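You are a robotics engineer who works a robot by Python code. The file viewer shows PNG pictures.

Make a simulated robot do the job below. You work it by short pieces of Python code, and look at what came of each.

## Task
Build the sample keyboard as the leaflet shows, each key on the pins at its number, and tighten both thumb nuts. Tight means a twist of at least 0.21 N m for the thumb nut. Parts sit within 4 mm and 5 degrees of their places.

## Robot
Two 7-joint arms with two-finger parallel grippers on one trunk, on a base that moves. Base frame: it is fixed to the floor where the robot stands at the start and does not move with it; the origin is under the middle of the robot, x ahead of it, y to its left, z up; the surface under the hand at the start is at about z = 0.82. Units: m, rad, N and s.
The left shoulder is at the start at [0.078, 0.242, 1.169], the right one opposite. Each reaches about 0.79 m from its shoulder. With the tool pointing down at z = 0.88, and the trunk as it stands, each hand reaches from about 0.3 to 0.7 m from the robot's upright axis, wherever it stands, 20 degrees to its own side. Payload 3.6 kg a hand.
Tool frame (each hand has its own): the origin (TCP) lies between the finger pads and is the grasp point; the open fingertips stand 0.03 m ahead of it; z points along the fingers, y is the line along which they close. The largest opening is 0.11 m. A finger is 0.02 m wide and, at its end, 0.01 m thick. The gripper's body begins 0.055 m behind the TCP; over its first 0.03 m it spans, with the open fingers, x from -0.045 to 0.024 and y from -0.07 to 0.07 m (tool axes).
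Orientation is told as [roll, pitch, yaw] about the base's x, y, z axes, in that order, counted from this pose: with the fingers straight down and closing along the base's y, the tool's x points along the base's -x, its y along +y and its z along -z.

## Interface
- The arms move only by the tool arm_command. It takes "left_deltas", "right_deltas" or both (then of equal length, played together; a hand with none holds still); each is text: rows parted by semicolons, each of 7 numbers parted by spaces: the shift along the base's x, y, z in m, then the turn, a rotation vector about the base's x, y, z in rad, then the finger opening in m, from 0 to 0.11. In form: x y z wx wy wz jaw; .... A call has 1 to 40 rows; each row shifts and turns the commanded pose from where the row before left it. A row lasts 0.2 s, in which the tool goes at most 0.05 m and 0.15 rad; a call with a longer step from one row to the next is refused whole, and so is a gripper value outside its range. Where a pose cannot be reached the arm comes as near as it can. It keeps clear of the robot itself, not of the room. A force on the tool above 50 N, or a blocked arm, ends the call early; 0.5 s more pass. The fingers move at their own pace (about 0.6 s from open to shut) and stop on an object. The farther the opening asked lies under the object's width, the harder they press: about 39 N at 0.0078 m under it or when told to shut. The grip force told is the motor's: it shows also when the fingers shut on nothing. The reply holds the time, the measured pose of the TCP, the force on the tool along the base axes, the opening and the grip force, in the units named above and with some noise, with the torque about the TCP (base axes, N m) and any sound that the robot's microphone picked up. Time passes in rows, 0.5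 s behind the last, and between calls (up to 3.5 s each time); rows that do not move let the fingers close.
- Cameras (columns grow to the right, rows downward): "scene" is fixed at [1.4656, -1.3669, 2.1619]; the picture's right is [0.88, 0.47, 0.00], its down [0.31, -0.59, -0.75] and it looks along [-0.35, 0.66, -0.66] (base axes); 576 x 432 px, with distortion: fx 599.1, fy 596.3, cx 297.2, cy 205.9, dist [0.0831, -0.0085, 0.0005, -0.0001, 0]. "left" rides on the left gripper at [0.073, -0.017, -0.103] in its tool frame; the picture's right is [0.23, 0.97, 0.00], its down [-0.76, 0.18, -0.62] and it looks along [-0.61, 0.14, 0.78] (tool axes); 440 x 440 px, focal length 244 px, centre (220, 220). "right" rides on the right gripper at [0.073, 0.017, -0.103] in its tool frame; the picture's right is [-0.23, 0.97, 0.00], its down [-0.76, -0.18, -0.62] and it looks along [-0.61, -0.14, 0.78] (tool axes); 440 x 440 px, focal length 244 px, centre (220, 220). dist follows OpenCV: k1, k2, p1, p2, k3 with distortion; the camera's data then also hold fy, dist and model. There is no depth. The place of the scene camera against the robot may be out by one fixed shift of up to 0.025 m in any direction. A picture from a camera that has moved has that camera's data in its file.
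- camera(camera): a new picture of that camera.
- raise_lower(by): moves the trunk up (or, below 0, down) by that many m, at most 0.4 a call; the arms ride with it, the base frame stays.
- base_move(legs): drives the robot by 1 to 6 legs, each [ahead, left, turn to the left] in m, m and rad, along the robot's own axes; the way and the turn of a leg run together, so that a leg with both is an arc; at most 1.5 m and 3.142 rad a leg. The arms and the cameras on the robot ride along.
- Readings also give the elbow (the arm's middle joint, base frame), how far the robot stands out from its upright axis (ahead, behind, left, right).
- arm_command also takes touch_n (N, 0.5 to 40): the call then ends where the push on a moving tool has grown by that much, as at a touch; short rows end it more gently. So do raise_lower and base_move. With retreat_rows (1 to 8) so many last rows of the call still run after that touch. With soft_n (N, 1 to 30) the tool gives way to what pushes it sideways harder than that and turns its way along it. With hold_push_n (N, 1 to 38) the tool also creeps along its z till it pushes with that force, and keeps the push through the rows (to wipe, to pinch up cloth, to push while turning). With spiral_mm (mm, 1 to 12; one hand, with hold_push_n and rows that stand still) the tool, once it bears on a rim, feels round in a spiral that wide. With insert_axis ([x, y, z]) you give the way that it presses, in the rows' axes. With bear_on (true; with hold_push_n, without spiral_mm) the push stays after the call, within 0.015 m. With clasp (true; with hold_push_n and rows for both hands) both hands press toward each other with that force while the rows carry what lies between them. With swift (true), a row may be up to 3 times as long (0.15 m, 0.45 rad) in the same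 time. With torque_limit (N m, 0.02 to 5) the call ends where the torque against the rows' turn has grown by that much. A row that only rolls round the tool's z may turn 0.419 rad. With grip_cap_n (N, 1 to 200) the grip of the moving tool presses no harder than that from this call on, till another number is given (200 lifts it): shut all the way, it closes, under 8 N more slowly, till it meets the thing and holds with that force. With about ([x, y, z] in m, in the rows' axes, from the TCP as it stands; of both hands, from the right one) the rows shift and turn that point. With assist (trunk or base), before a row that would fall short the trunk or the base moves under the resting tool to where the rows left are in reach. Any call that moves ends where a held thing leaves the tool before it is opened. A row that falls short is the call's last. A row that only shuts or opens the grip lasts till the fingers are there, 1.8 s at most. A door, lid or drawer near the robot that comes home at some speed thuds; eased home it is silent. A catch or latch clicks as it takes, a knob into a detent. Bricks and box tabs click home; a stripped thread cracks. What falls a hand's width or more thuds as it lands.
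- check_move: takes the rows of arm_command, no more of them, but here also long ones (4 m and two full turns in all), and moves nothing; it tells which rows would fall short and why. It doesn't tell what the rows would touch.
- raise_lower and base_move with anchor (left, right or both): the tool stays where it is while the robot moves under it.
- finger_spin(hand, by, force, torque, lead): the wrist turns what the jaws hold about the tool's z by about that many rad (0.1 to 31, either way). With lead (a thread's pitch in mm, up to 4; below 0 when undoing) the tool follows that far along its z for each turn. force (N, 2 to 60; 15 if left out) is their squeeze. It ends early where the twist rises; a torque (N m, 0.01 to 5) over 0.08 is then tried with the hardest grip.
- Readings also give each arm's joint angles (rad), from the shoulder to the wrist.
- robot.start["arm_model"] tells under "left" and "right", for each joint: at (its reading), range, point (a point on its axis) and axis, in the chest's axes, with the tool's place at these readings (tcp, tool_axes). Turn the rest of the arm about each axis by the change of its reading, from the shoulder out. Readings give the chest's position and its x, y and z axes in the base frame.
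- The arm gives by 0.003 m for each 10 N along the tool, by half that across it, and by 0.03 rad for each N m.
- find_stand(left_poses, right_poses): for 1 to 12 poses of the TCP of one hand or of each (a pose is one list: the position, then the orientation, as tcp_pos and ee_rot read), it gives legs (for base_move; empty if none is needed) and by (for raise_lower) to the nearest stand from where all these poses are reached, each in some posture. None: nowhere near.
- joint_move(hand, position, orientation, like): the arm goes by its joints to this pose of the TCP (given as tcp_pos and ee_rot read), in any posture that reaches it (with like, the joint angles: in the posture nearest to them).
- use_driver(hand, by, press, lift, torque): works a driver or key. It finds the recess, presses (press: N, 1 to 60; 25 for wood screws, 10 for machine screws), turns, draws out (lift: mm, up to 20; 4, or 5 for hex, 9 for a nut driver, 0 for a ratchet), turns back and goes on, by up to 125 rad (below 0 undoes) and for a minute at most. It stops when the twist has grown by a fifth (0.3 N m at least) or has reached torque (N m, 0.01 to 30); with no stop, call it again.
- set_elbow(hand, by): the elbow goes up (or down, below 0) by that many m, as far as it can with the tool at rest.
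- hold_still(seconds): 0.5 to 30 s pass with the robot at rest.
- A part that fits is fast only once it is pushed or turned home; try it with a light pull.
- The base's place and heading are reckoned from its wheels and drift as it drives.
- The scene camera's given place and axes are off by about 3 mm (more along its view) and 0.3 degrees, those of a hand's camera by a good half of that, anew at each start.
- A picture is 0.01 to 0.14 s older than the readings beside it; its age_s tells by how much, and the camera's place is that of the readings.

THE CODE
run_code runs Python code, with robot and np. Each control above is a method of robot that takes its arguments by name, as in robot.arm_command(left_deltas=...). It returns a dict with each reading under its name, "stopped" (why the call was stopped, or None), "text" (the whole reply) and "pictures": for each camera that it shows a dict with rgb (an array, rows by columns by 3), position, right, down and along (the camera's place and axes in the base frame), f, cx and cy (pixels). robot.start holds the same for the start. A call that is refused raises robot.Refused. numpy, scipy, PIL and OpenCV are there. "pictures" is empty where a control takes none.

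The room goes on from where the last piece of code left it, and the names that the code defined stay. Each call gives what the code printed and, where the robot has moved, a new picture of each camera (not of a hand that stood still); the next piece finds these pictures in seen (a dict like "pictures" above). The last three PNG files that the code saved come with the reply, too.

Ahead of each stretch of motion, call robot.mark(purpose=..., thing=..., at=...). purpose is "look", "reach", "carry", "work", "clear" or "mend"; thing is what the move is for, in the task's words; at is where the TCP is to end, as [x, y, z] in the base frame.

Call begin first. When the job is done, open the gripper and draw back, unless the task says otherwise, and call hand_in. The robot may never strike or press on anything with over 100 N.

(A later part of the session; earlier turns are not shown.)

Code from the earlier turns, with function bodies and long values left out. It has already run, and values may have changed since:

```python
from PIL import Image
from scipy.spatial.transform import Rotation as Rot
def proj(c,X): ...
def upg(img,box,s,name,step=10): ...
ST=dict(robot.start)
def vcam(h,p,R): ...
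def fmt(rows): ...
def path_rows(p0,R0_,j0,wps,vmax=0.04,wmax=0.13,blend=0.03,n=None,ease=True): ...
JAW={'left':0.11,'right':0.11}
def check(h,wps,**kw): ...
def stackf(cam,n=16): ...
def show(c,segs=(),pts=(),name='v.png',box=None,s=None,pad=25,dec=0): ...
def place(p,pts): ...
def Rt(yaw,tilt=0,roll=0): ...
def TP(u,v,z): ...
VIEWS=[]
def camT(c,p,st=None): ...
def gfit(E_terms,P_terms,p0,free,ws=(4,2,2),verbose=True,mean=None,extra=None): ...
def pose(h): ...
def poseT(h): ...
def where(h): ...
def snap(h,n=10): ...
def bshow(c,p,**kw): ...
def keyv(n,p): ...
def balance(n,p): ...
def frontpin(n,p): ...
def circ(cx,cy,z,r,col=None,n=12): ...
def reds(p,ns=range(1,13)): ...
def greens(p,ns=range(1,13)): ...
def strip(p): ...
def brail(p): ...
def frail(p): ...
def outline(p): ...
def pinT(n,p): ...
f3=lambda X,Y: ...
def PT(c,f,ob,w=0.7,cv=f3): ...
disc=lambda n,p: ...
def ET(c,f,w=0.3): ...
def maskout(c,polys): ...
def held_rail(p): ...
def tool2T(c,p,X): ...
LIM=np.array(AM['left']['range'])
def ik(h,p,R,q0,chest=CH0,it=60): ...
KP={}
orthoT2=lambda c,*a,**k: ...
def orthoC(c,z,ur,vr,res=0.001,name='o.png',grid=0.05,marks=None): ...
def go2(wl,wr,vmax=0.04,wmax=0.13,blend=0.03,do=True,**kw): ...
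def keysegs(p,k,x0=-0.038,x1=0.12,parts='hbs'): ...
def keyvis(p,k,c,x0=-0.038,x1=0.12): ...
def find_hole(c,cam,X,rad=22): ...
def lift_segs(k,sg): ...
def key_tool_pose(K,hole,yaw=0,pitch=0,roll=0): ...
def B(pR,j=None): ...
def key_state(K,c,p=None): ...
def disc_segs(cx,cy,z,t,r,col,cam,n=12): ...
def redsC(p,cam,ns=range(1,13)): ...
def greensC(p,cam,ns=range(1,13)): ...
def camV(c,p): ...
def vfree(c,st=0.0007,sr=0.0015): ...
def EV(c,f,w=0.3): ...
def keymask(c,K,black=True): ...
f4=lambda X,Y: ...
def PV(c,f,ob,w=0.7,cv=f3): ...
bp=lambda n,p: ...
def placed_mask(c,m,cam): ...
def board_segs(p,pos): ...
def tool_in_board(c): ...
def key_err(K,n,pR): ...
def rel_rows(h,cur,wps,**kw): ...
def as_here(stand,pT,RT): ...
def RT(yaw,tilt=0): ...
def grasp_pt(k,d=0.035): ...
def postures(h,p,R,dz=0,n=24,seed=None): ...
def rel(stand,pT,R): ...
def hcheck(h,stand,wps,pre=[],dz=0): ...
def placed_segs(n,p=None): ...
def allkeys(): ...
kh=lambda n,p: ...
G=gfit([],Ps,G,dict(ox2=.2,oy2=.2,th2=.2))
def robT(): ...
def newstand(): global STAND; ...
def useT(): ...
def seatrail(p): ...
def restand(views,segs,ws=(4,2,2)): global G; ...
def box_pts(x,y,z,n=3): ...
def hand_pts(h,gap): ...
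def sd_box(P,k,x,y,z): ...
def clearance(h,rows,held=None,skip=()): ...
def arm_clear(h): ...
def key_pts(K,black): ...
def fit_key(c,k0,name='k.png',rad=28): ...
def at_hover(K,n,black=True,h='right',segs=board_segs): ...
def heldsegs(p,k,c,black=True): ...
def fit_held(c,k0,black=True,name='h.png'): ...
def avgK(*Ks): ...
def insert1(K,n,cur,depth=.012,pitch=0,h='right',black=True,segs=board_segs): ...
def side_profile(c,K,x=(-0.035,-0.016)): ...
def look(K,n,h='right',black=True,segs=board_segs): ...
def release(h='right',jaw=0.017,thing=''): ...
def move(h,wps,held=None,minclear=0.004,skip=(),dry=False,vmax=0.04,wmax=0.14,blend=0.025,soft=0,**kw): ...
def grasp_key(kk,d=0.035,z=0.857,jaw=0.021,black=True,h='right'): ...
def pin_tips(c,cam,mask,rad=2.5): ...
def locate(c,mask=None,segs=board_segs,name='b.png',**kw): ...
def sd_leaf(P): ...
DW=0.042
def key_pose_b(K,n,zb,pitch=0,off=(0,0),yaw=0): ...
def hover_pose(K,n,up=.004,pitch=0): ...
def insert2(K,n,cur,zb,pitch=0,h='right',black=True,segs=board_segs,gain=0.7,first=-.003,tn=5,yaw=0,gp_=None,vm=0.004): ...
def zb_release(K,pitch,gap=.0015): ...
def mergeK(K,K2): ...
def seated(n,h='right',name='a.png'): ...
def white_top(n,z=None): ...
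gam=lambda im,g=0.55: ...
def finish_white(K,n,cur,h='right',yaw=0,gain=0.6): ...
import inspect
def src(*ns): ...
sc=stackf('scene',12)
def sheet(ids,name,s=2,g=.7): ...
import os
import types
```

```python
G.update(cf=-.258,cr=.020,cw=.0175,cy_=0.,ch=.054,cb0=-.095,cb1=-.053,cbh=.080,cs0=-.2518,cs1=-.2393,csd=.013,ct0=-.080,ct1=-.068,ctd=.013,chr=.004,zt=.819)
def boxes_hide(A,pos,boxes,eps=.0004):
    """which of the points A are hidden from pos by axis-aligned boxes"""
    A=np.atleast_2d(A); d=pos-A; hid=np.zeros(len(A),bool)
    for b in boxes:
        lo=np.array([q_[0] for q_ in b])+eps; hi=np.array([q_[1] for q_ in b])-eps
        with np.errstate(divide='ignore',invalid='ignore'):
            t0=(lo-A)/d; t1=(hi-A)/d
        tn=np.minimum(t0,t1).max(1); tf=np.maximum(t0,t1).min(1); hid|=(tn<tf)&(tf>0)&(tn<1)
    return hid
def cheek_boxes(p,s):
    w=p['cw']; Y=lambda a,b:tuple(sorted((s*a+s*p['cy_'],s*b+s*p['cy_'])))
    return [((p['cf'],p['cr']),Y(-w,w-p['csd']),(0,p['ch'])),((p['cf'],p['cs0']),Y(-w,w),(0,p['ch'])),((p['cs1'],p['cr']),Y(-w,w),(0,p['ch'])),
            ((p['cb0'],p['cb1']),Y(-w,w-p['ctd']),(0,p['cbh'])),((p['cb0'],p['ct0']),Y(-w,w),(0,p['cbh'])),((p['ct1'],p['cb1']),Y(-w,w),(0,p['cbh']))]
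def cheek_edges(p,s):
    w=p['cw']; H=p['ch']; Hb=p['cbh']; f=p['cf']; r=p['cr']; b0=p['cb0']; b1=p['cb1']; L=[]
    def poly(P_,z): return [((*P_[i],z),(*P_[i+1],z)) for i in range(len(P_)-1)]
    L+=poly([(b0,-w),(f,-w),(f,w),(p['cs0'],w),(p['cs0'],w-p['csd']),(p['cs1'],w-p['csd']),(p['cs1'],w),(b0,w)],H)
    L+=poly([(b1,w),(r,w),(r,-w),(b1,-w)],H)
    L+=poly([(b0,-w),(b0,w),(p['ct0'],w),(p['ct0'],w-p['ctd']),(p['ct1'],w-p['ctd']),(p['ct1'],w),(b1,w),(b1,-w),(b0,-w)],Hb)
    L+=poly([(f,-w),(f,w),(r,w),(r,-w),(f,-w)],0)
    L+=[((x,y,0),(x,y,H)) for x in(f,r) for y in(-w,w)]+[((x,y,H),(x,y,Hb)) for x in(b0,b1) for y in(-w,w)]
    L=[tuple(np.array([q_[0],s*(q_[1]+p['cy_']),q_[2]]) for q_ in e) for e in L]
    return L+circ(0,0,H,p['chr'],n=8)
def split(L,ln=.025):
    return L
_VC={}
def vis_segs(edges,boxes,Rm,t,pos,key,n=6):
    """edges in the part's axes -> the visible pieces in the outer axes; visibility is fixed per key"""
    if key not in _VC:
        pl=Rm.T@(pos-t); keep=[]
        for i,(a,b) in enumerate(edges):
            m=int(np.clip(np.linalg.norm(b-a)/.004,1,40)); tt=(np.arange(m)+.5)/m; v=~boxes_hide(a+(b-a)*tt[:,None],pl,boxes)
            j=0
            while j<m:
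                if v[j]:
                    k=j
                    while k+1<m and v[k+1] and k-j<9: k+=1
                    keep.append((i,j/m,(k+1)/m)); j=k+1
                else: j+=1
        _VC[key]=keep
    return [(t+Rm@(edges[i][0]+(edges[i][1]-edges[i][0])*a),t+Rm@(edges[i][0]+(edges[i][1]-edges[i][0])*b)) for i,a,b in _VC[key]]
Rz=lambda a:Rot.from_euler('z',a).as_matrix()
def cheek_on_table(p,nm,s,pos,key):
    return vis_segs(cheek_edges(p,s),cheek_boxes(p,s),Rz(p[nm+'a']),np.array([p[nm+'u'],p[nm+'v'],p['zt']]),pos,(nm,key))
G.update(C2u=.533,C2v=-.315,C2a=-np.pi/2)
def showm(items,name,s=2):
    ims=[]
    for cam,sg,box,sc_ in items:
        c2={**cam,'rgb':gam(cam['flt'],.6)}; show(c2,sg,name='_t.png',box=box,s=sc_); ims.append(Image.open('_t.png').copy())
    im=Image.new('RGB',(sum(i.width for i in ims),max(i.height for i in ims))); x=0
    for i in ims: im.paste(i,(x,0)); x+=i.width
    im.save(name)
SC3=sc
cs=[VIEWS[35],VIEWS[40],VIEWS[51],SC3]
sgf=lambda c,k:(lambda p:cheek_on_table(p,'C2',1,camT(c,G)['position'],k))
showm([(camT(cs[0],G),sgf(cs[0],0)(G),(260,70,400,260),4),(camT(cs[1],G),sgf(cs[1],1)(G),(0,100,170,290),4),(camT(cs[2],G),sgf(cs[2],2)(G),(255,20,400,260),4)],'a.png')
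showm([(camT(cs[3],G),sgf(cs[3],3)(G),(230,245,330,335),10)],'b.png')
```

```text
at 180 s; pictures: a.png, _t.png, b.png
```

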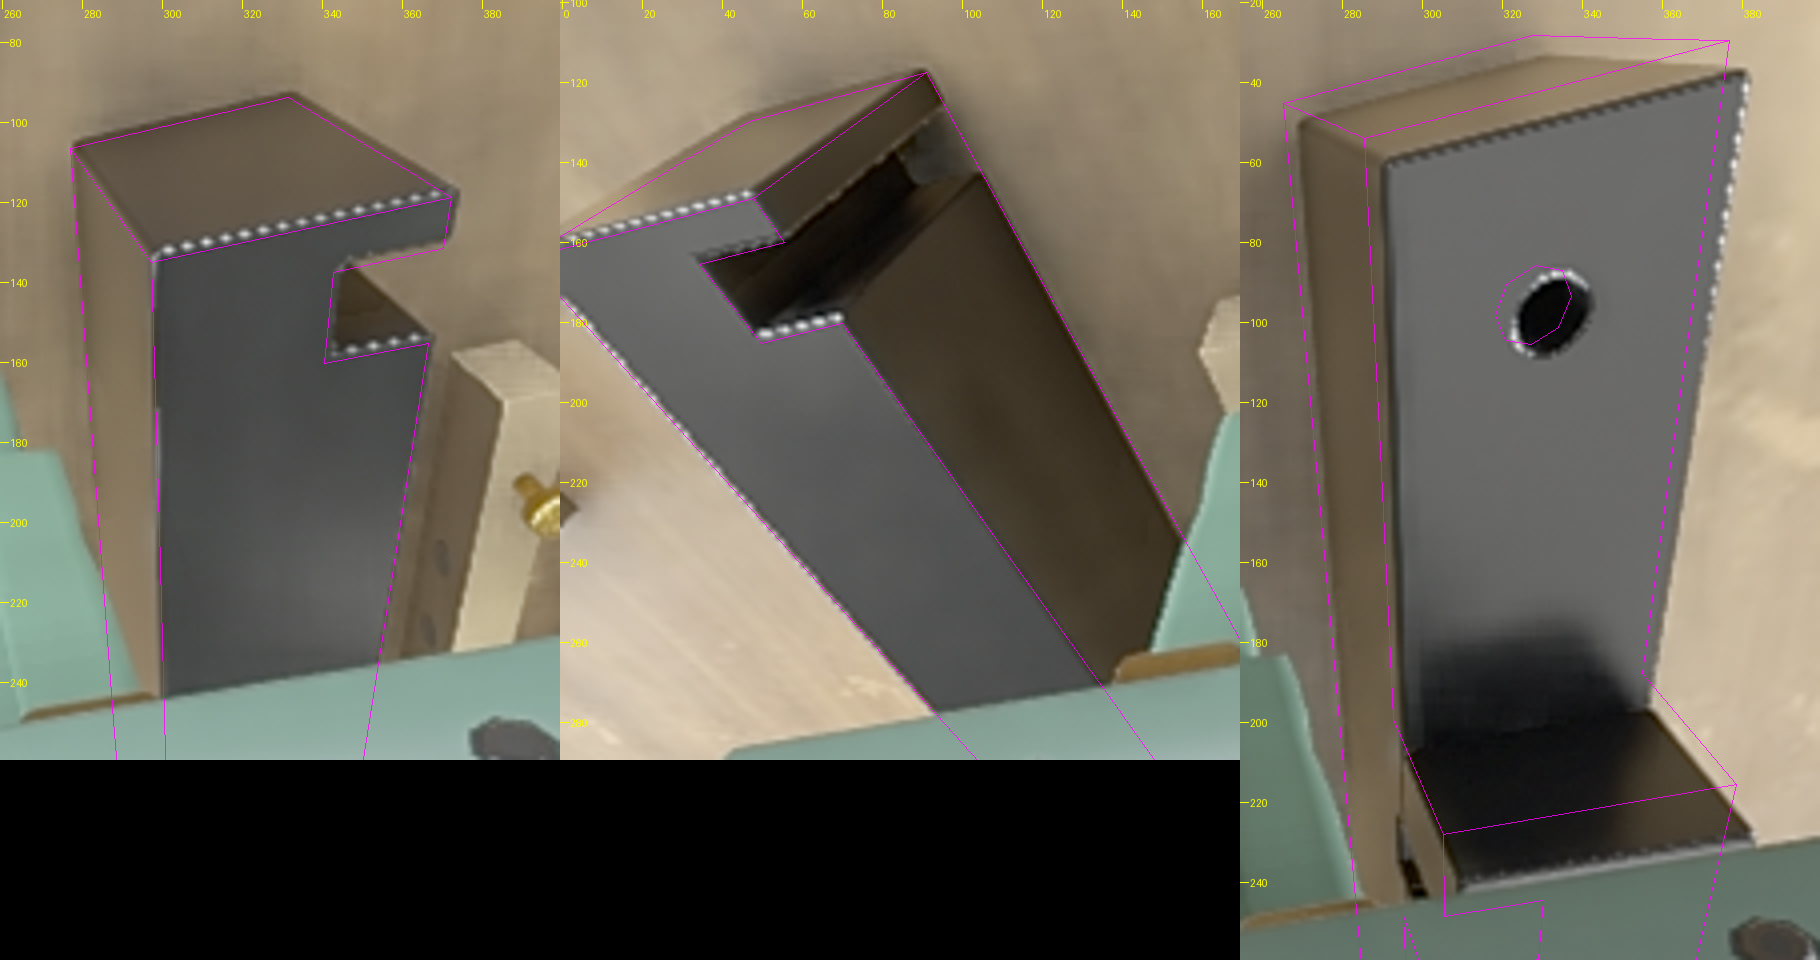

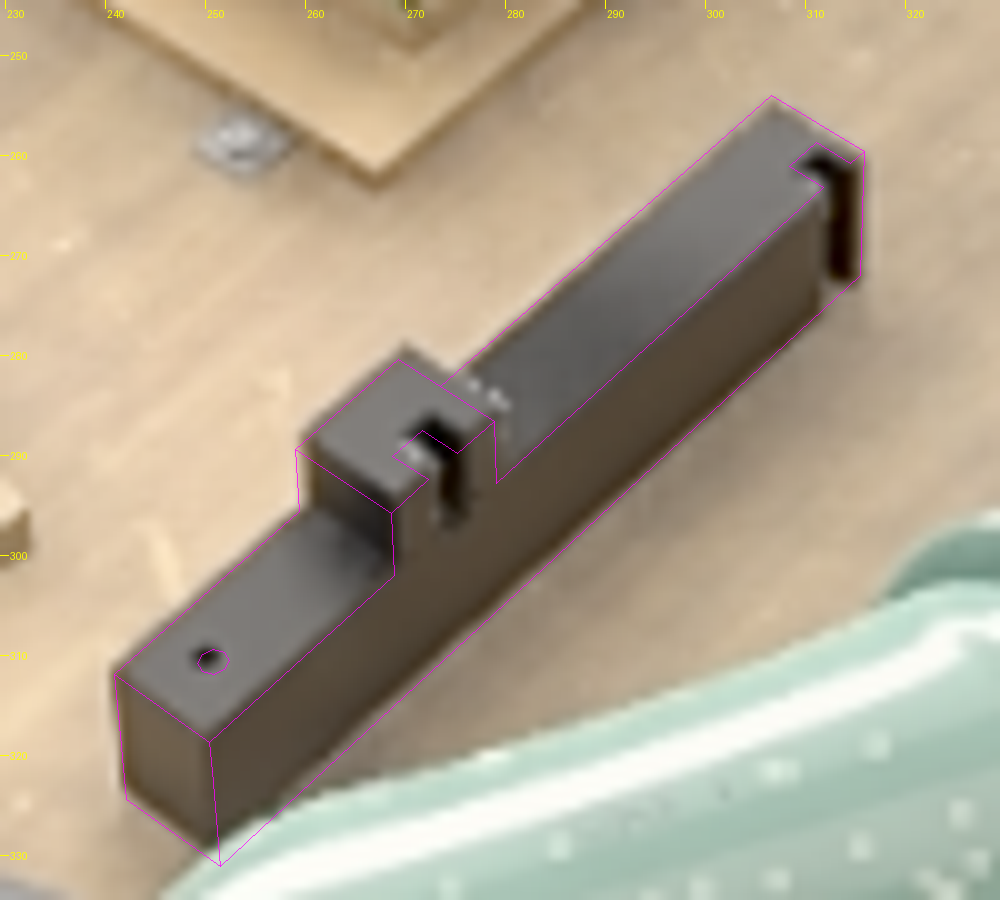

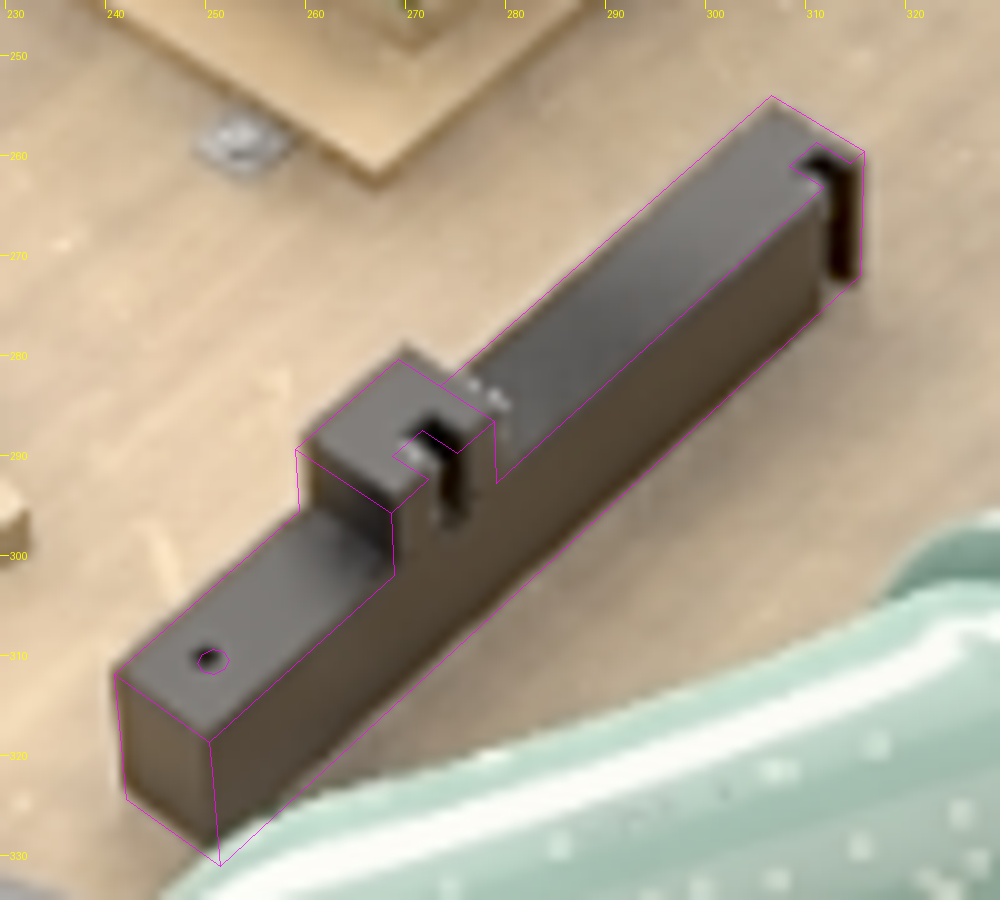

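```python
def gimg(c,g=.6):
    d=dict(c); d['flt']=255*(np.clip(c['flt'],0,255)/255.)**g; return d
G.update(C2u=.5308,C2v=-.3135,C2a=-np.pi/2-.010,cb1=-.055,cb0=-.097,cr=.019,ct0=-.082,ct1=-.070); _VC.clear()
cg=[gimg(c) for c in cs]
for i,k in enumerate('abcd'): G.update({'e%s%s'%(k,ax):0. for ax in 'xyz'})
def cshift(c,k):
    def f(p):
        cam=camT(c,p); cam['position']=cam['position']+[p['e%s%s'%(k,ax)] for ax in 'xyz']; return cam
    return f
terms=[(cshift(c,'abcd'[i]),sgf(c,i),0.3) for i,c in enumerate(cg)]
fr=dict(C2u=.005,C2v=.005,C2a=.03,cf=.004,cr=.004,cw=.002,cy_=.001,ch=.003,cb0=.005,cb1=.005,cbh=.005,cs0=.004,cs1=.004,csd=.003,ct0=.005,ct1=.005,ctd=.003,chr=.001)
fr.update({'e%s%s'%(k,ax):(.0008 if k!='d' else .002) for k in 'abcd' for ax in 'xyz'})
G2=gfit(terms,[],G,fr,ws=(4,3,2,2))
showm([(terms[0][0](G2),terms[0][1](G2),(260,70,400,260),4),(terms[1][0](G2),terms[1][1](G2),(0,100,170,290),4),(terms[2][0](G2),terms[2][1](G2),(255,20,400,260),4)],'a.png')
showm([(terms[3][0](G2),terms[3][1](G2),(230,245,330,335),10)],'b.png'); os.remove('_t.png')
```

```text
C2u 530.55±0.53, C2v -313.60±0.68, C2a -1580.57±1.28, cf -257.59±0.78, cr 19.01±0.16, cw 17.41±0.07, cy_ 0.17±0.16, ch 54.65±0.22, cb0 -99.56±1.87, cb1 -56.42±0.33, cbh 83.04±1.46, cs0 -251.50±0.80, cs1 -239.96±0.81, csd 12.67±0.19, ct0 -83.79±2.25, ct1 -73.10±2.40, ctd 13.15±2.27, chr 3.81±0.11, eax 0.31±0.51, eay -0.33±0.54, eaz -0.94±0.49, ebx 0.43±0.52, eby 0.00±0.54, ebz 1.37±0.49, ecx -0.73±0.50, ecy 0.17±0.67, ecz -0.69±0.49, edx 0.00±0.98, edy 0.96±1.10, edz 1.05±1.55
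  n/med: [(249, 0.41), (289, 0.18), (366, 0.32), (184, 0.2)]
at 180 s; pictures: a.png, b.png
```

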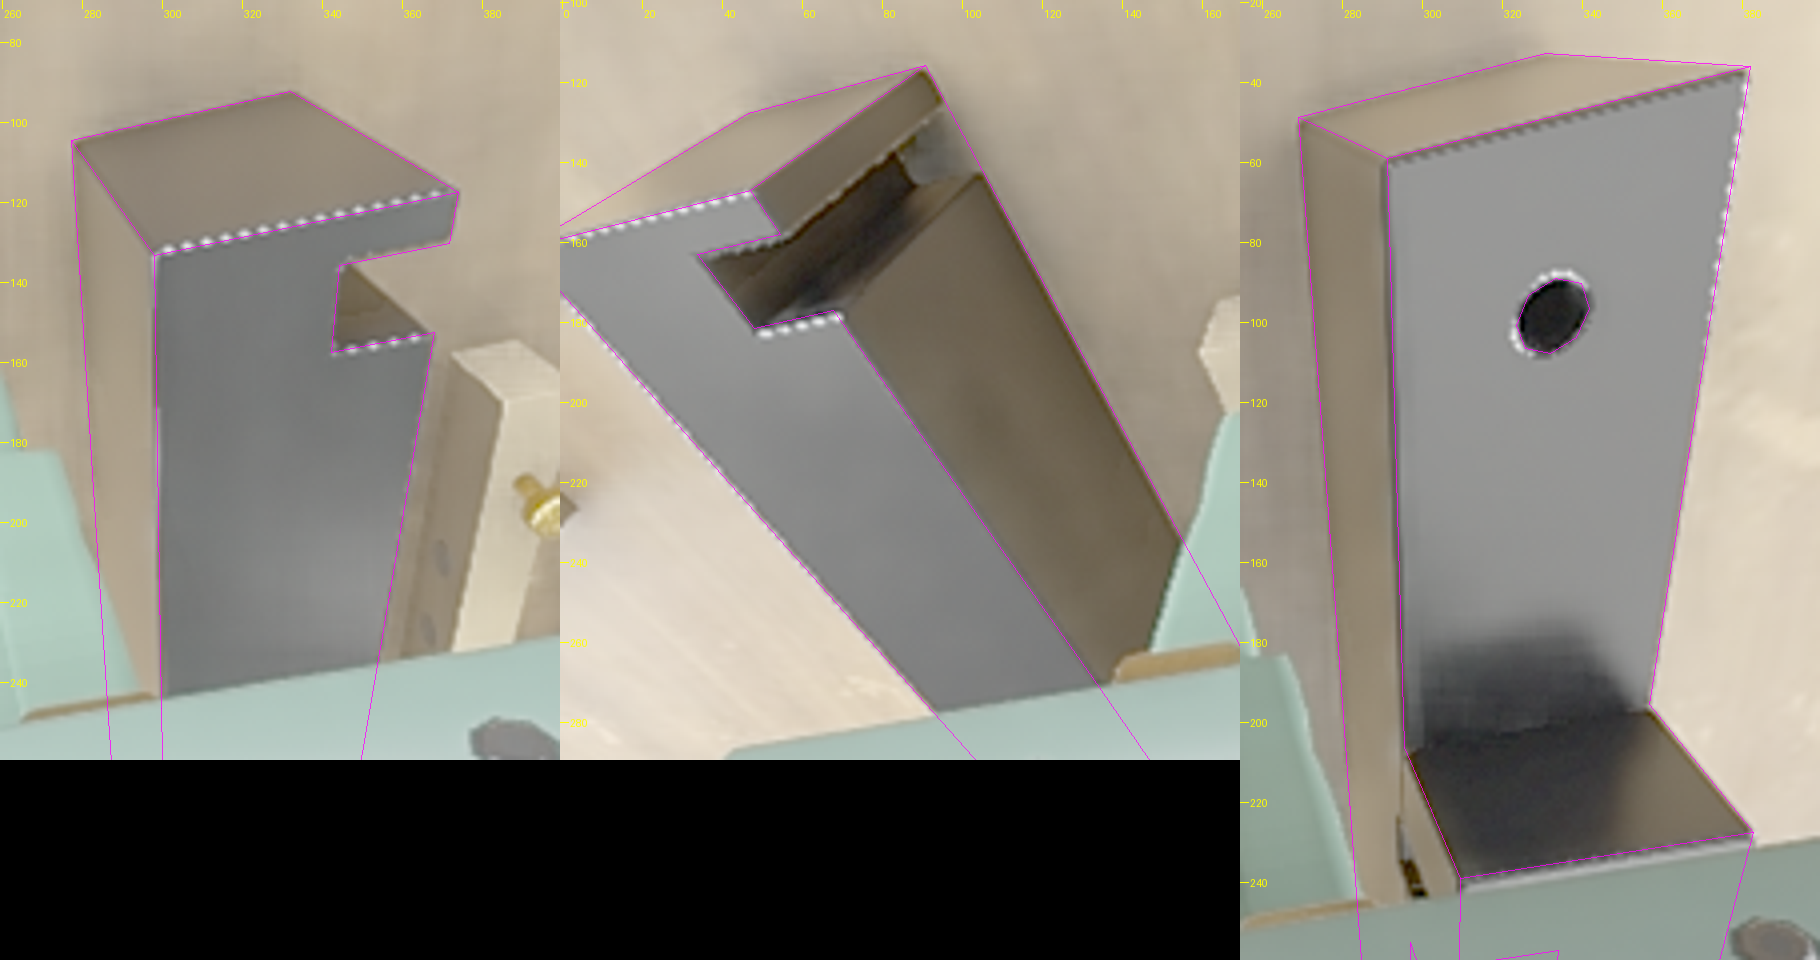

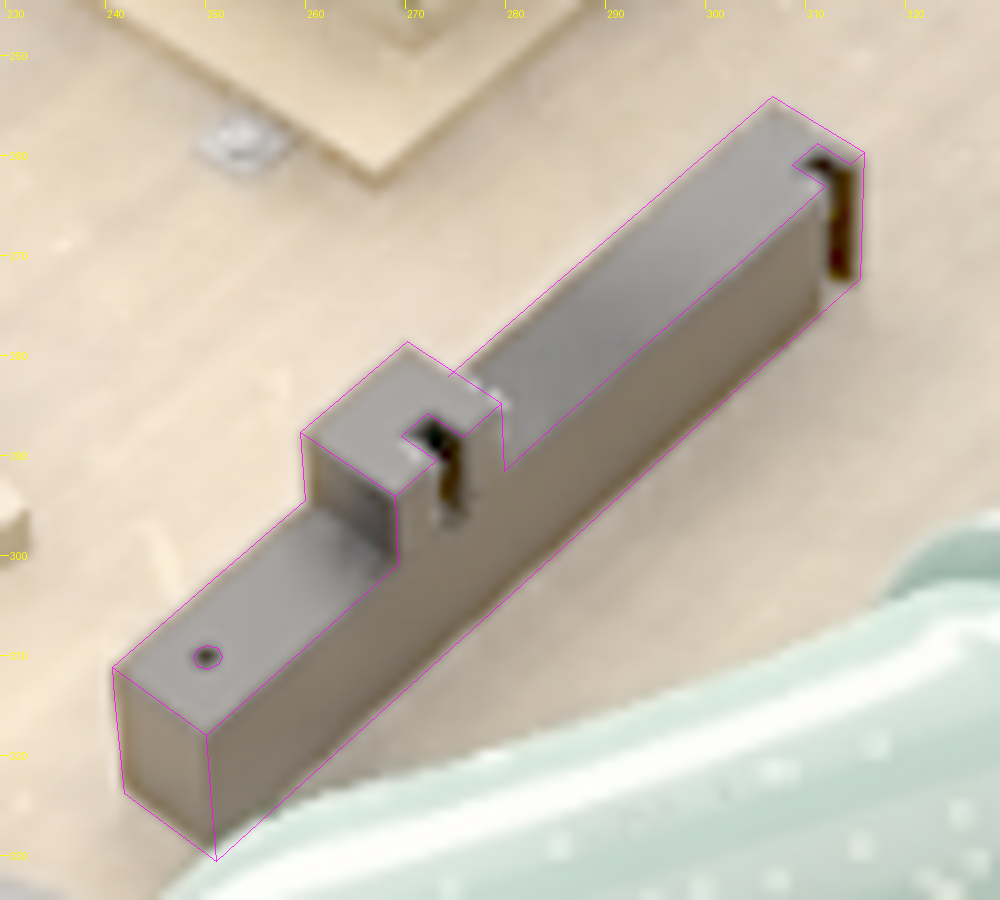

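```python
G=G2
for h in('right','left'):
    cam=vcam(h,np.zeros(3),np.eye(3))
    for gx in(-.066,-.072,-.078,-.084,-.09):
        print(h,gx,[proj(cam,[[-gx,0,zt-G['ch']]])[0].round(0).tolist() for zt in(.078,.083,.13)])
print([ (n,round(keyv(n,G),4)) for n in range(1,13)])
print(KP)
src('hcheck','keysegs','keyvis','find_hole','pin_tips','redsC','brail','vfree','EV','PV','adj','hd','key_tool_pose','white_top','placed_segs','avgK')
print(LIM)
```

```text
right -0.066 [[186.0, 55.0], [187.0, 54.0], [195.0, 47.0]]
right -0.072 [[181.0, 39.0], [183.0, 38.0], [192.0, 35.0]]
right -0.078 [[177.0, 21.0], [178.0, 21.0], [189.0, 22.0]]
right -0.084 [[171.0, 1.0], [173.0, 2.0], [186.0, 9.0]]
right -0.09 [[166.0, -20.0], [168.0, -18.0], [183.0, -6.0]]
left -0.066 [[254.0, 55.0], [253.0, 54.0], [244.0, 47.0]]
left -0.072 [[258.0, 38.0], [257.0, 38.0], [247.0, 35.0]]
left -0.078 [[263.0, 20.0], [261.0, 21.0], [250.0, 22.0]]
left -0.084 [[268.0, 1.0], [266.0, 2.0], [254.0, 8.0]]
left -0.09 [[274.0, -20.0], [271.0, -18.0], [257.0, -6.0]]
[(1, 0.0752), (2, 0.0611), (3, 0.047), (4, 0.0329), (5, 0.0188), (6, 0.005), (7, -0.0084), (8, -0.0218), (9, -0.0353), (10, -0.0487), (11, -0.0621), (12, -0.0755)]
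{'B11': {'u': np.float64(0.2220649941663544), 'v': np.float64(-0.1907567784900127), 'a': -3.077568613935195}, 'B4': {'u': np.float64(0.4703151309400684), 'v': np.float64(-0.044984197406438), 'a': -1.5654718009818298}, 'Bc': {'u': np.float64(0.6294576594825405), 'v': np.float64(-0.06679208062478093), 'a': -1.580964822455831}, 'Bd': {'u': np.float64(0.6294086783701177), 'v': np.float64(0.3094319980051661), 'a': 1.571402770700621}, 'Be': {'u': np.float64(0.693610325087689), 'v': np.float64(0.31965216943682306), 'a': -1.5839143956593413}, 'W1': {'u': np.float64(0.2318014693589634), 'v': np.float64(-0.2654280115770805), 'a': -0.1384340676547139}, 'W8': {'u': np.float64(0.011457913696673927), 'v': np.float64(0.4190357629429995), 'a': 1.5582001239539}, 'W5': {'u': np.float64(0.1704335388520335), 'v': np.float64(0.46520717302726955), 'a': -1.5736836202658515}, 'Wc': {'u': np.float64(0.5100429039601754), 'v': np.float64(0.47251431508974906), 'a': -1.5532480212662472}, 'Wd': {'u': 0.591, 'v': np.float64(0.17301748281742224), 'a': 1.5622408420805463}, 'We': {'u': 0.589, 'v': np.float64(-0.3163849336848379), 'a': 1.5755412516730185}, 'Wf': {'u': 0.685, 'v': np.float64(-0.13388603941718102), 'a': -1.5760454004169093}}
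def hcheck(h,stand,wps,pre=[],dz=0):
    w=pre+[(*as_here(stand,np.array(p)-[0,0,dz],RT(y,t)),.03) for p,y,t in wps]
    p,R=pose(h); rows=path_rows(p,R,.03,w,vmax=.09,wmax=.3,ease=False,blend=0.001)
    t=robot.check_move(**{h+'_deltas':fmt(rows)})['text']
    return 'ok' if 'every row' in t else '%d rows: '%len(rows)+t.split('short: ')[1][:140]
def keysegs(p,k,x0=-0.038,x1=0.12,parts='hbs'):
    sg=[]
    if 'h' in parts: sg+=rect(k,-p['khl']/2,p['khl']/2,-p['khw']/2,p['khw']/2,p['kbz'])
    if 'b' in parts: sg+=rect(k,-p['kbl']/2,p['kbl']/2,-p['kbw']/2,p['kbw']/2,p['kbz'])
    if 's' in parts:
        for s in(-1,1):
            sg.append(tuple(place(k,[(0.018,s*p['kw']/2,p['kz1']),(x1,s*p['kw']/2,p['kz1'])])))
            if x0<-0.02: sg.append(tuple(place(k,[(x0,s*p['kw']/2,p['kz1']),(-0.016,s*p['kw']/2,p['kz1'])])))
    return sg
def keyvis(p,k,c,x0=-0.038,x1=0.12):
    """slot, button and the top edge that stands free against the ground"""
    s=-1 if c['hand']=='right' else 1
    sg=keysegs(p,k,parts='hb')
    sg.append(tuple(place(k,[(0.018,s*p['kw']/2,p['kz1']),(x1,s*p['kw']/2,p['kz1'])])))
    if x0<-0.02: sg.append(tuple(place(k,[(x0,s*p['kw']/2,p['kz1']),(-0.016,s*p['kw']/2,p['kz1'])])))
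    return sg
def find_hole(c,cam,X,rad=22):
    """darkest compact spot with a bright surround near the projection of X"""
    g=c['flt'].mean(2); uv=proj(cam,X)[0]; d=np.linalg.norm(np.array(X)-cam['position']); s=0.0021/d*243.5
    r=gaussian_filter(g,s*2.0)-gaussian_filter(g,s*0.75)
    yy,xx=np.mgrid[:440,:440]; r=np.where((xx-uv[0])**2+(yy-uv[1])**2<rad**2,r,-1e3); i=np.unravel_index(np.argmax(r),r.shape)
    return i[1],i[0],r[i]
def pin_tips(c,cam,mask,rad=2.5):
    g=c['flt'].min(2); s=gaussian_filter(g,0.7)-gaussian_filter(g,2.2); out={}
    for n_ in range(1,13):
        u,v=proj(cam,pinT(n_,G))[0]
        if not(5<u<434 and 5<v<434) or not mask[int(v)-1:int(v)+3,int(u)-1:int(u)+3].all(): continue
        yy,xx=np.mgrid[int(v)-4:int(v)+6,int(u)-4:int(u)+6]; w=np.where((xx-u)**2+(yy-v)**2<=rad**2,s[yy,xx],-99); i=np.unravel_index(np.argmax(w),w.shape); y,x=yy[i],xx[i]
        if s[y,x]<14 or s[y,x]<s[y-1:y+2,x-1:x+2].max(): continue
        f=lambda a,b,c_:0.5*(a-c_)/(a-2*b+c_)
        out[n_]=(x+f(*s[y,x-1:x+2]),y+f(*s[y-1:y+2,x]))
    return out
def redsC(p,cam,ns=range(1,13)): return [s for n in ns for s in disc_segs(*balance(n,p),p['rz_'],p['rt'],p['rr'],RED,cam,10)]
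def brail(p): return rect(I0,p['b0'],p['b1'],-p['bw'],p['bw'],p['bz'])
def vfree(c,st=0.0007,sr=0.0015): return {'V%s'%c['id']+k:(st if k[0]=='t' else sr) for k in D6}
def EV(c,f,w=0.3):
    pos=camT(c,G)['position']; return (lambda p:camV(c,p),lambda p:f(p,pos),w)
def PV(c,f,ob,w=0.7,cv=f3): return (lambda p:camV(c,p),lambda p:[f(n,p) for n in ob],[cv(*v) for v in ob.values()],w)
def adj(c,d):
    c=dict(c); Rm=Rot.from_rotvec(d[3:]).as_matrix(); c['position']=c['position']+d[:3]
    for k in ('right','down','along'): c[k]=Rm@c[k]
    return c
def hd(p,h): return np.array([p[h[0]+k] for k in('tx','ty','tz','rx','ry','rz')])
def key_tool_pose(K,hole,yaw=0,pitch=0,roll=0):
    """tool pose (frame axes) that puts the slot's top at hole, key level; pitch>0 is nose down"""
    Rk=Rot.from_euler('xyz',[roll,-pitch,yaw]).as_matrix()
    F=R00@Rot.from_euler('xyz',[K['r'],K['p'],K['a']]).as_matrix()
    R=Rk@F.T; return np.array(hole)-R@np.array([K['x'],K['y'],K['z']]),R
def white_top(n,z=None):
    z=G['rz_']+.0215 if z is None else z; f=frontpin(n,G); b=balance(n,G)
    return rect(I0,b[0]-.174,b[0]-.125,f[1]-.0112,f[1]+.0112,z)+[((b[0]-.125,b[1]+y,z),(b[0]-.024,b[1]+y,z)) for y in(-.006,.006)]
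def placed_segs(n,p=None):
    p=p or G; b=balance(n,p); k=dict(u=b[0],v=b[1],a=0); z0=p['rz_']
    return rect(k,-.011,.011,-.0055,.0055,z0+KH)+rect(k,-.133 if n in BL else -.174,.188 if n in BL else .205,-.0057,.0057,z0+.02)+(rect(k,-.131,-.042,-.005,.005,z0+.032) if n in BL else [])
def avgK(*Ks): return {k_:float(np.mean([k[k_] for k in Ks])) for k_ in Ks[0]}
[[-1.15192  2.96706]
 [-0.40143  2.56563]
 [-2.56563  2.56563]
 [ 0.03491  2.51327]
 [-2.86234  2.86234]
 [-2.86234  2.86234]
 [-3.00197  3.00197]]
at 180 s; pictures: none, as the robot has not moved
```

```python
print([(v['id'],v['hand'][0],v['stand']) for v in VIEWS if 'id' in v])
L_=[i for i,v in enumerate(VIEWS) if v.get('hand')=='left']; print(L_)
sheet(L_[-2:],'a.png',g=1); sheet([61,63],'b.png',g=1)
```

```text
[(0, 'l', 0), (1, 'l', 0), (2, 'l', 0), (3, 'l', 0), (4, 'l', 1), (5, 'r', 1), (6, 'l', 1), (7, 'r', 1), (8, 'l', 1), (9, 'r', 1), (10, 'r', 1), (11, 'r', 1), (12, 'r', 1), (13, 'r', 1), (14, 'r', 1), (15, 'r', 1), (16, 'r', 1), (17, 'r', 1), (18, 'l', 1), (19, 'l', 2), (20, 'r', 2), (21, 'r', 3), (22, 'l', 3), (23, 'r', 3), (24, 'r', 3), (25, 'r', 3), (26, 'r', 3), (27, 'r', 3), (28, 'r', 3), (29, 'r', 3), (30, 'r', 3), (31, 'r', 3), (32, 'r', 3), (33, 'r', 3), (34, 'r', 3), (35, 'r', 3), (36, 'r', 3), (37, 'r', 3), (38, 'r', 3), (39, 'r', 3), (40, 'r', 3), (41, 'r', 3), (42, 'r', 3), (43, 'r', 3), (44, 'r', 3), (45, 'r', 3), (46, 'r', 3), (47, 'r', 3), (48, 'r', 3), (49, 'r', 3), (50, 'r', 3), (51, 'r', 3), (52, 'r', 3), (53, 'r', 3), (54, 'r', 3), (55, 'r', 3), (56, 'r', 3), (57, 'r', 3), (58, 'r', 3), (59, 'r', 3), (60, 'r', 3), (61, 'r', 3), (62, 'r', 3), (63, 'r', 3)]
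[0, 1, 2, 3, 4, 6, 8, 18, 19, 22]
at 180 s; pictures: a.png, b.png
```

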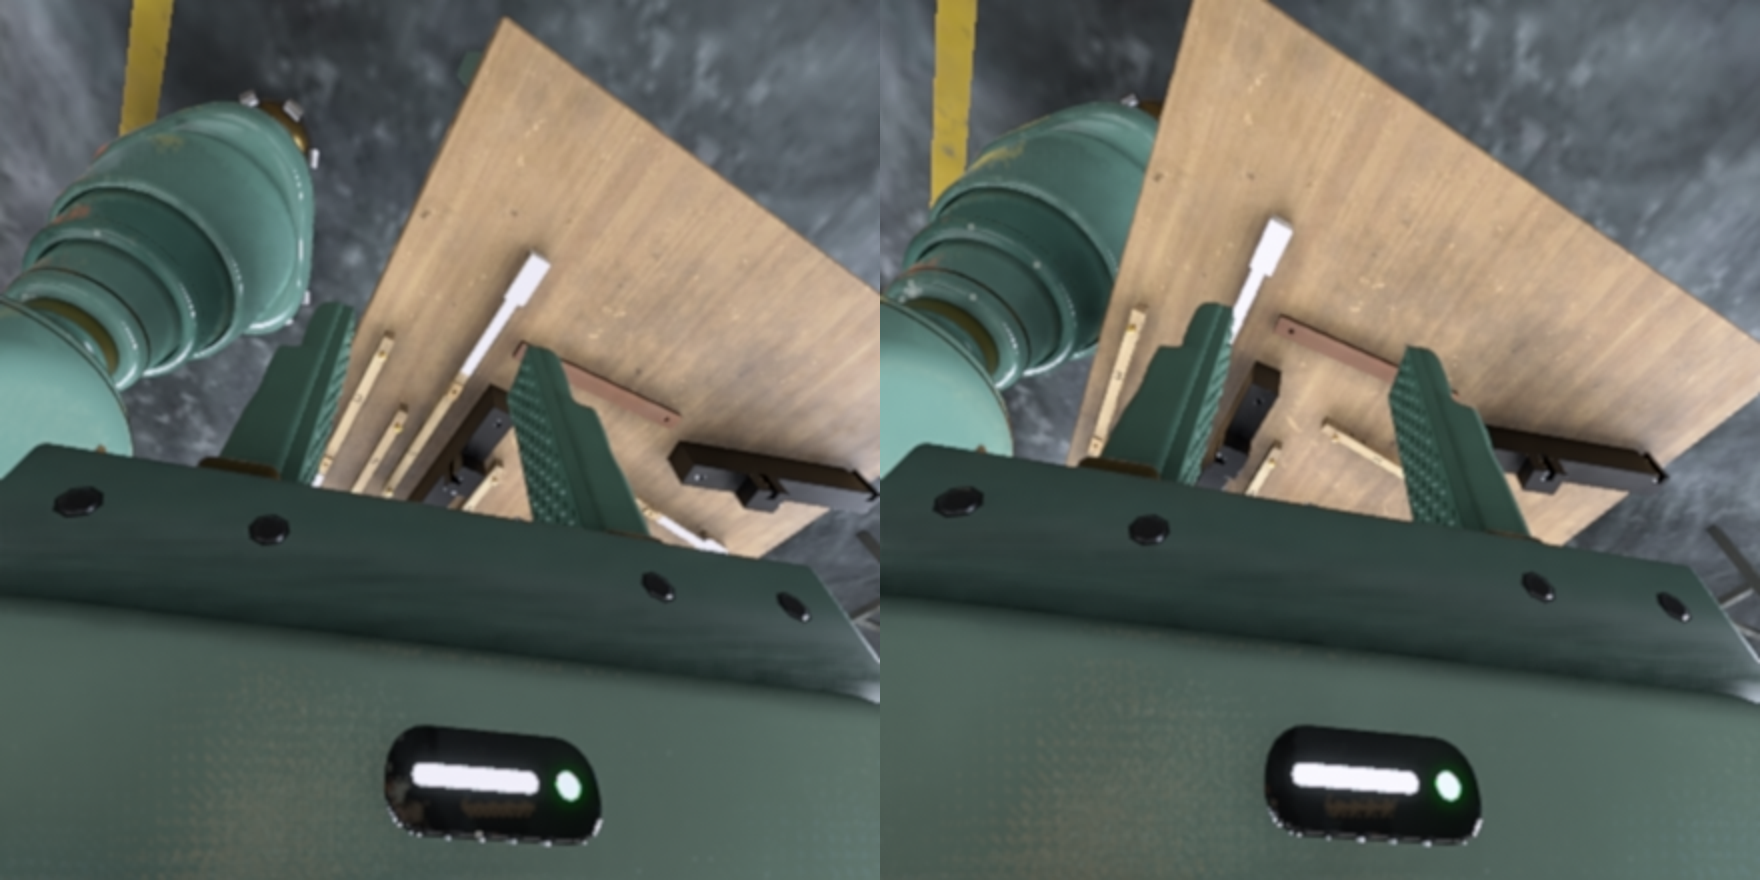

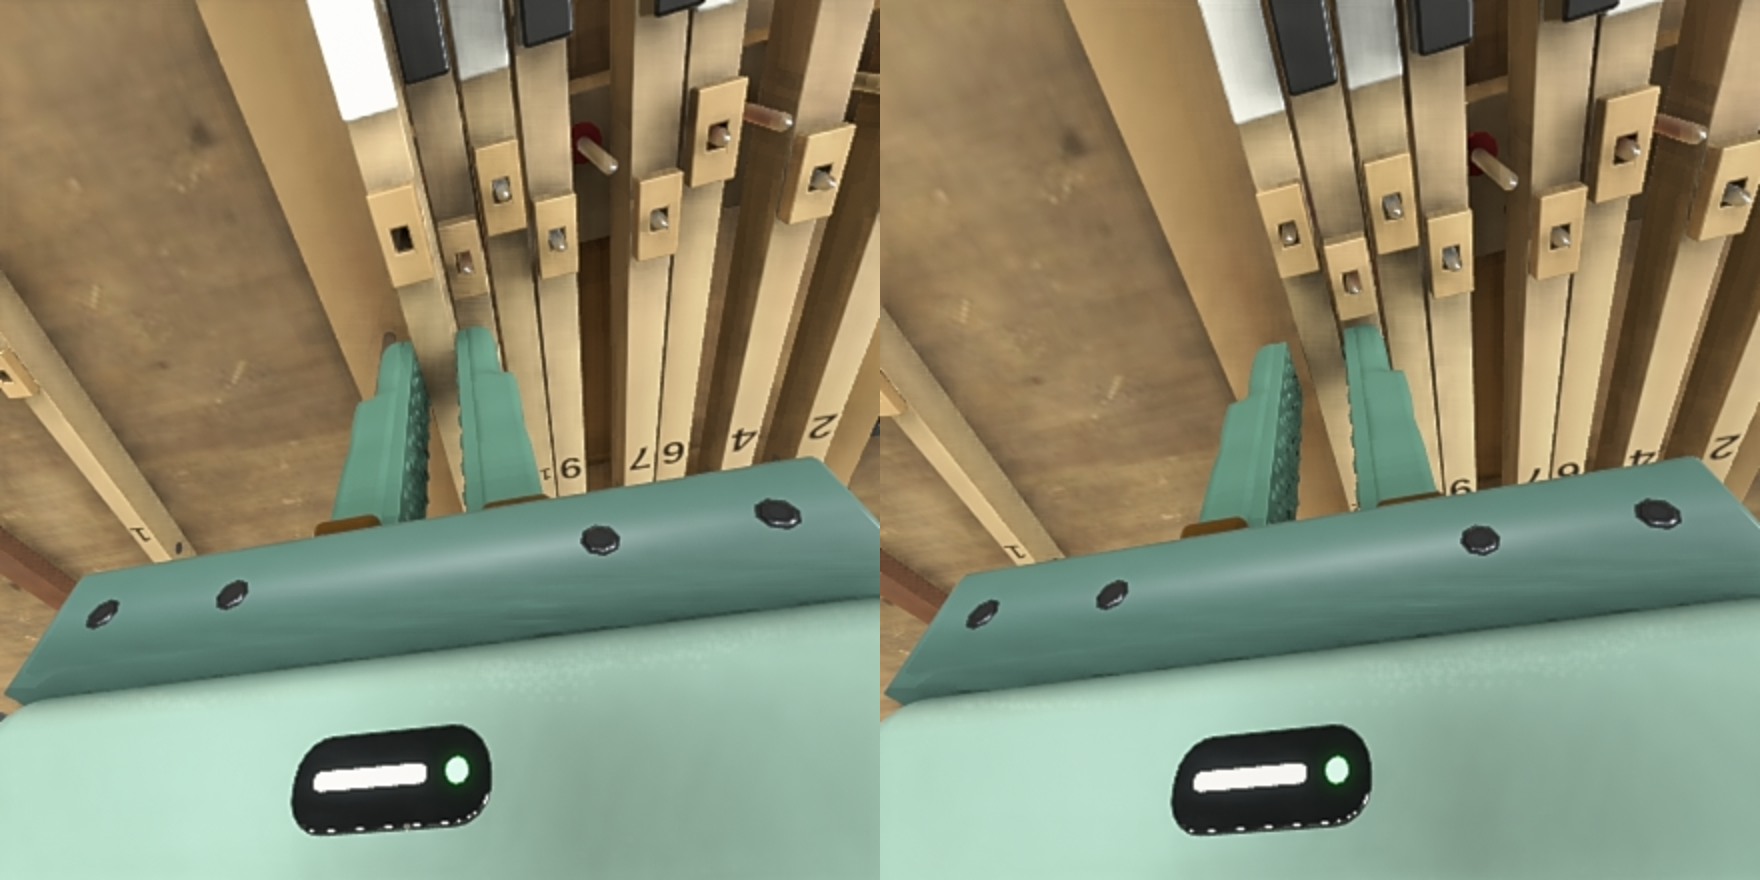

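```python
def hck(h,stand,wps,dz=0,via=None):
    """reach test; yaw is followed without wrapping; yaws are in frame axes"""
    p,R=pose(h); x,y,hd_=ST['robot x, y, heading']; y0=YREL[h]; out=[]
    s=1 if h=='left' else -1
    w=[]; prev=(np.array([.42,s*.25,1.05]),y0)
    def rel(pT,yaw): return (Rz(-stand[2])@(np.array(pT)-[stand[0],stand[1],dz]),yaw-stand[2])
    seq=[prev]+[(*rel(p_,y_),t_) for p_,y_,t_ in wps]
    W=[(Rz(hd_)@prev[0]+[x,y,0],Rz(hd_)@RT(y0),.03)]
    for a,b in zip(seq[:-1],seq[1:]):
        m=int(abs(b[1]-a[1])//1.5)+1
        for k in range(1,m+1):
            f=k/m; W.append((Rz(hd_)@(a[0]+(b[0]-a[0])*f)+[x,y,0],Rz(hd_)@RT(a[1]+(b[1]-a[1])*f,b[2]*f),.03))
    rows=path_rows(p,R,.03,W,vmax=.12,wmax=.4,ease=False,blend=0.001)
    try: t=robot.check_move(**{h+'_deltas':fmt(rows)})['text']
    except robot.Refused as e: return 'refused '+str(e)[:80]
    return 'ok' if 'every row' in t else '%d rows: '%len(rows)+t.split('short: ')[1][:150]
YREL={'right':np.radians(-196),'left':-np.pi/2}
g8=grasp_pt('W8',DW); g5=grasp_pt('W5',DW); g3=grasp_pt('Wf',DW); g1=grasp_pt('W1',DW); print(g8,g5,g3,g1)
for st in [(-.25,.25,.0),(-.25,.2,.4),(-.27,.2,.6),(-.30,.2,.6),(-.27,.25,.5),(-.27,.12,.7),(-.3,.12,.8)]:
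    print(st)
    print('  8:',hck('right',st,[((.241,0,.98),0,0),((g8[0],g8[1],.97),1.558,0),((g8[0],g8[1],.86),1.558,0)]))
    print('  5:',hck('right',st,[((g5[0],g5[1],.86),-1.574,0),((g5[0],g5[1],.97),-1.574,0),((.241,0,.98),0,0),((.241,-.022,.905),0,0)]))
```

```text
[0.01198694 0.46103243 0.        ] [0.17031227 0.42320735 0.        ] [ 0.68477954 -0.17588546  0.        ] [ 0.27339967 -0.27122369  0.        ]
(-0.25, 0.25, 0.0)
  8: 16 rows: row 15, 16 (row 15: joint 2, 7 at its end (1 is at the shoulder); short by 0.049 m and 0.157 rad; no clear posture reaches the last pose from here; it
  5: ok
(-0.25, 0.2, 0.4)
  8: ok
  5: ok
(-0.27, 0.2, 0.6)
  8: ok
  5: ok
(-0.3, 0.2, 0.6)
  8: ok
  5: ok
(-0.27, 0.25, 0.5)
  8: ok
  5: ok
(-0.27, 0.12, 0.7)
  8: ok
  5: ok
(-0.3, 0.12, 0.8)
  8: ok
  5: ok
at 180 s; pictures: scene
```

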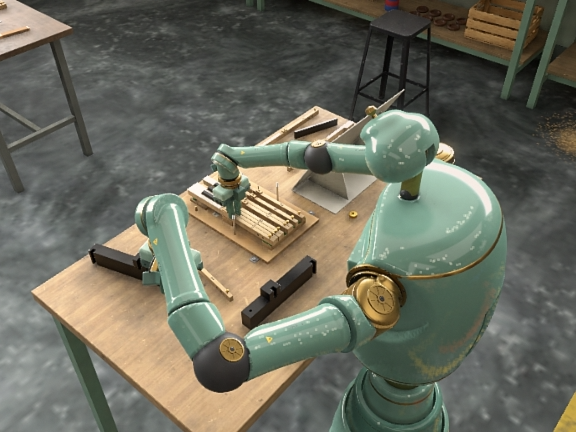

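```python
GX=-.078
a2=G['C2a']; gc=place(dict(u=G['C2u'],v=G['C2v'],a=a2),[(GX,0,0)])[0]; print(gc)
print(check('left',[(TP(gc[0],gc[1],.96),Rt(a2+np.pi),.055),(TP(gc[0],gc[1],.90),None,.055),(TP(gc[0],gc[1],1.1),None,.055)])['text'][:10])
y3=KP['Wf']['a']
for st in [(1.0,-.10,-2.867),(1.03,-.13,-np.pi),(1.06,-.10,-np.pi),(1.05,-.05,-np.pi),(1.08,0,-np.pi),(1.0,-.18,-np.pi)]:
    st2=(st[0],st[1],st[2]+2*np.pi)
    print(st,hck('right',st2,[((g3[0],g3[1],.98),y3,0),((g3[0],g3[1],.858),y3,0)]))
```

```text
[ 0.53130797 -0.23560635  0.        ]
19 rows: every row is in reach
every row 
(1.0, -0.1, -2.867) ok
(1.03, -0.13, -3.141592653589793) ok
(1.06, -0.1, -3.141592653589793) ok
(1.05, -0.05, -3.141592653589793) ok
(1.08, 0, -3.141592653589793) ok
(1.0, -0.18, -3.141592653589793) ok
at 180 s; pictures: scene
```

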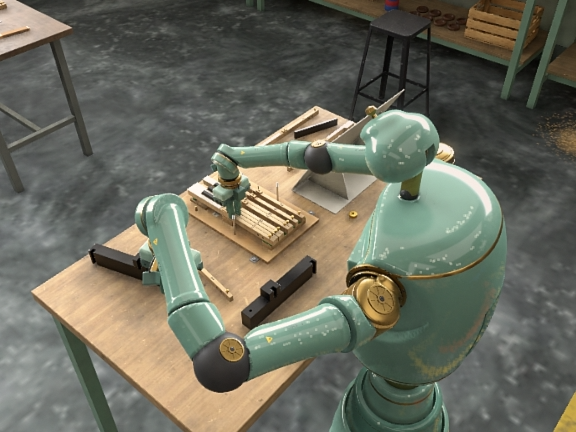

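```python
pr,_=poseT('right')
wl=[(TP(gc[0],gc[1]-.02,1.03),Rt(a2+np.pi),.058),(TP(gc[0],gc[1],.952),None,.058)]
wr=[(TP(pr[0],pr[1],.985),Rt(0,0),.016),(TP(.45,.006,1.02),Rt(-1.3),.026)]
pl,Rl=pose('left'); p_,R_=pose('right')
N=max(len(path_rows(pl,Rl,JAW['left'],wl,.04,.14,.015)),len(path_rows(p_,R_,JAW['right'],wr,.04,.14,.015)))
ra=path_rows(pl,Rl,JAW['left'],wl,.04,.14,.015,n=N); rb=path_rows(p_,R_,JAW['right'],wr,.04,.14,.015,n=N)
print(np.round(np.cumsum(np.array(rb)[:,:3],0)[:5]*1000,1))
d1=clearance('left',ra); d2=clearance('right',rb)
if d1>.004 and d2>.004:
    robot.mark(purpose='reach',thing='right cheek',at=TP(gc[0],gc[1],.902).tolist())
    r=go2(wl,wr,vmax=.04,wmax=.14,blend=.015)
    where('left'); where('right'); cl=snap('left',16); cr_=snap('right')
    _VC.clear(); showm([(camT(cl,G),sgf(cl,'l')(G),(110,0,350,280),4)],'a.png'); os.remove('_t.png')
```

```text
[[ 0.   0.  18.6]
 [ 0.   0.  55.9]
 [10.7  0.9 77.1]
 [33.2  2.9 80.6]
 [55.7  4.8 84.1]]
clear(mm,row): {'hand-C2b': (29, 13)}
clear(mm,row): {'hand-studR': (7, 1), 'hand-pins': (13, 1), 'hand-keys': (9, 1)}
13 every row is in reach
left t 182.9 pos [0.8506, -0.4353, 0.9542] rot [0.0, -0.004, 1.273] F [0.0, 0.0, 0.0] T [0.02, 0.0, 0.01] gap 0.0582 grip 0.1 stopped: None
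    left joints allow a turn about the tool's z of: [3.316, -3.316] | right joints allow a turn about the tool's z of: [1.396, -5.236] | stops so far: 1, the hardest at 63 N
right t 182.9 pos [0.8424, -0.1769, 1.0202] rot [0.003, -0.001, -1.586] F [0.4, 0.3, 0.7] T [0.01, -0.03, -0.05] gap 0.0253 grip 0.0 stopped: None
    left joints allow a turn about the tool's z of: [3.316, -3.316] | right joints allow a turn about the tool's z of: [1.396, -5.236] | stops so far: 1, the hardest at 63 N
left T pos [ 530.1 -236.9  952.6] rpy [  -0.5   -3.  1561.4]
right T pos [ 449.6    5.6 1020. ] rpy [    2.     -1.6 -1301.5]
view 64
view 65
at 183 s; pictures: scene, right, left, a.png
```

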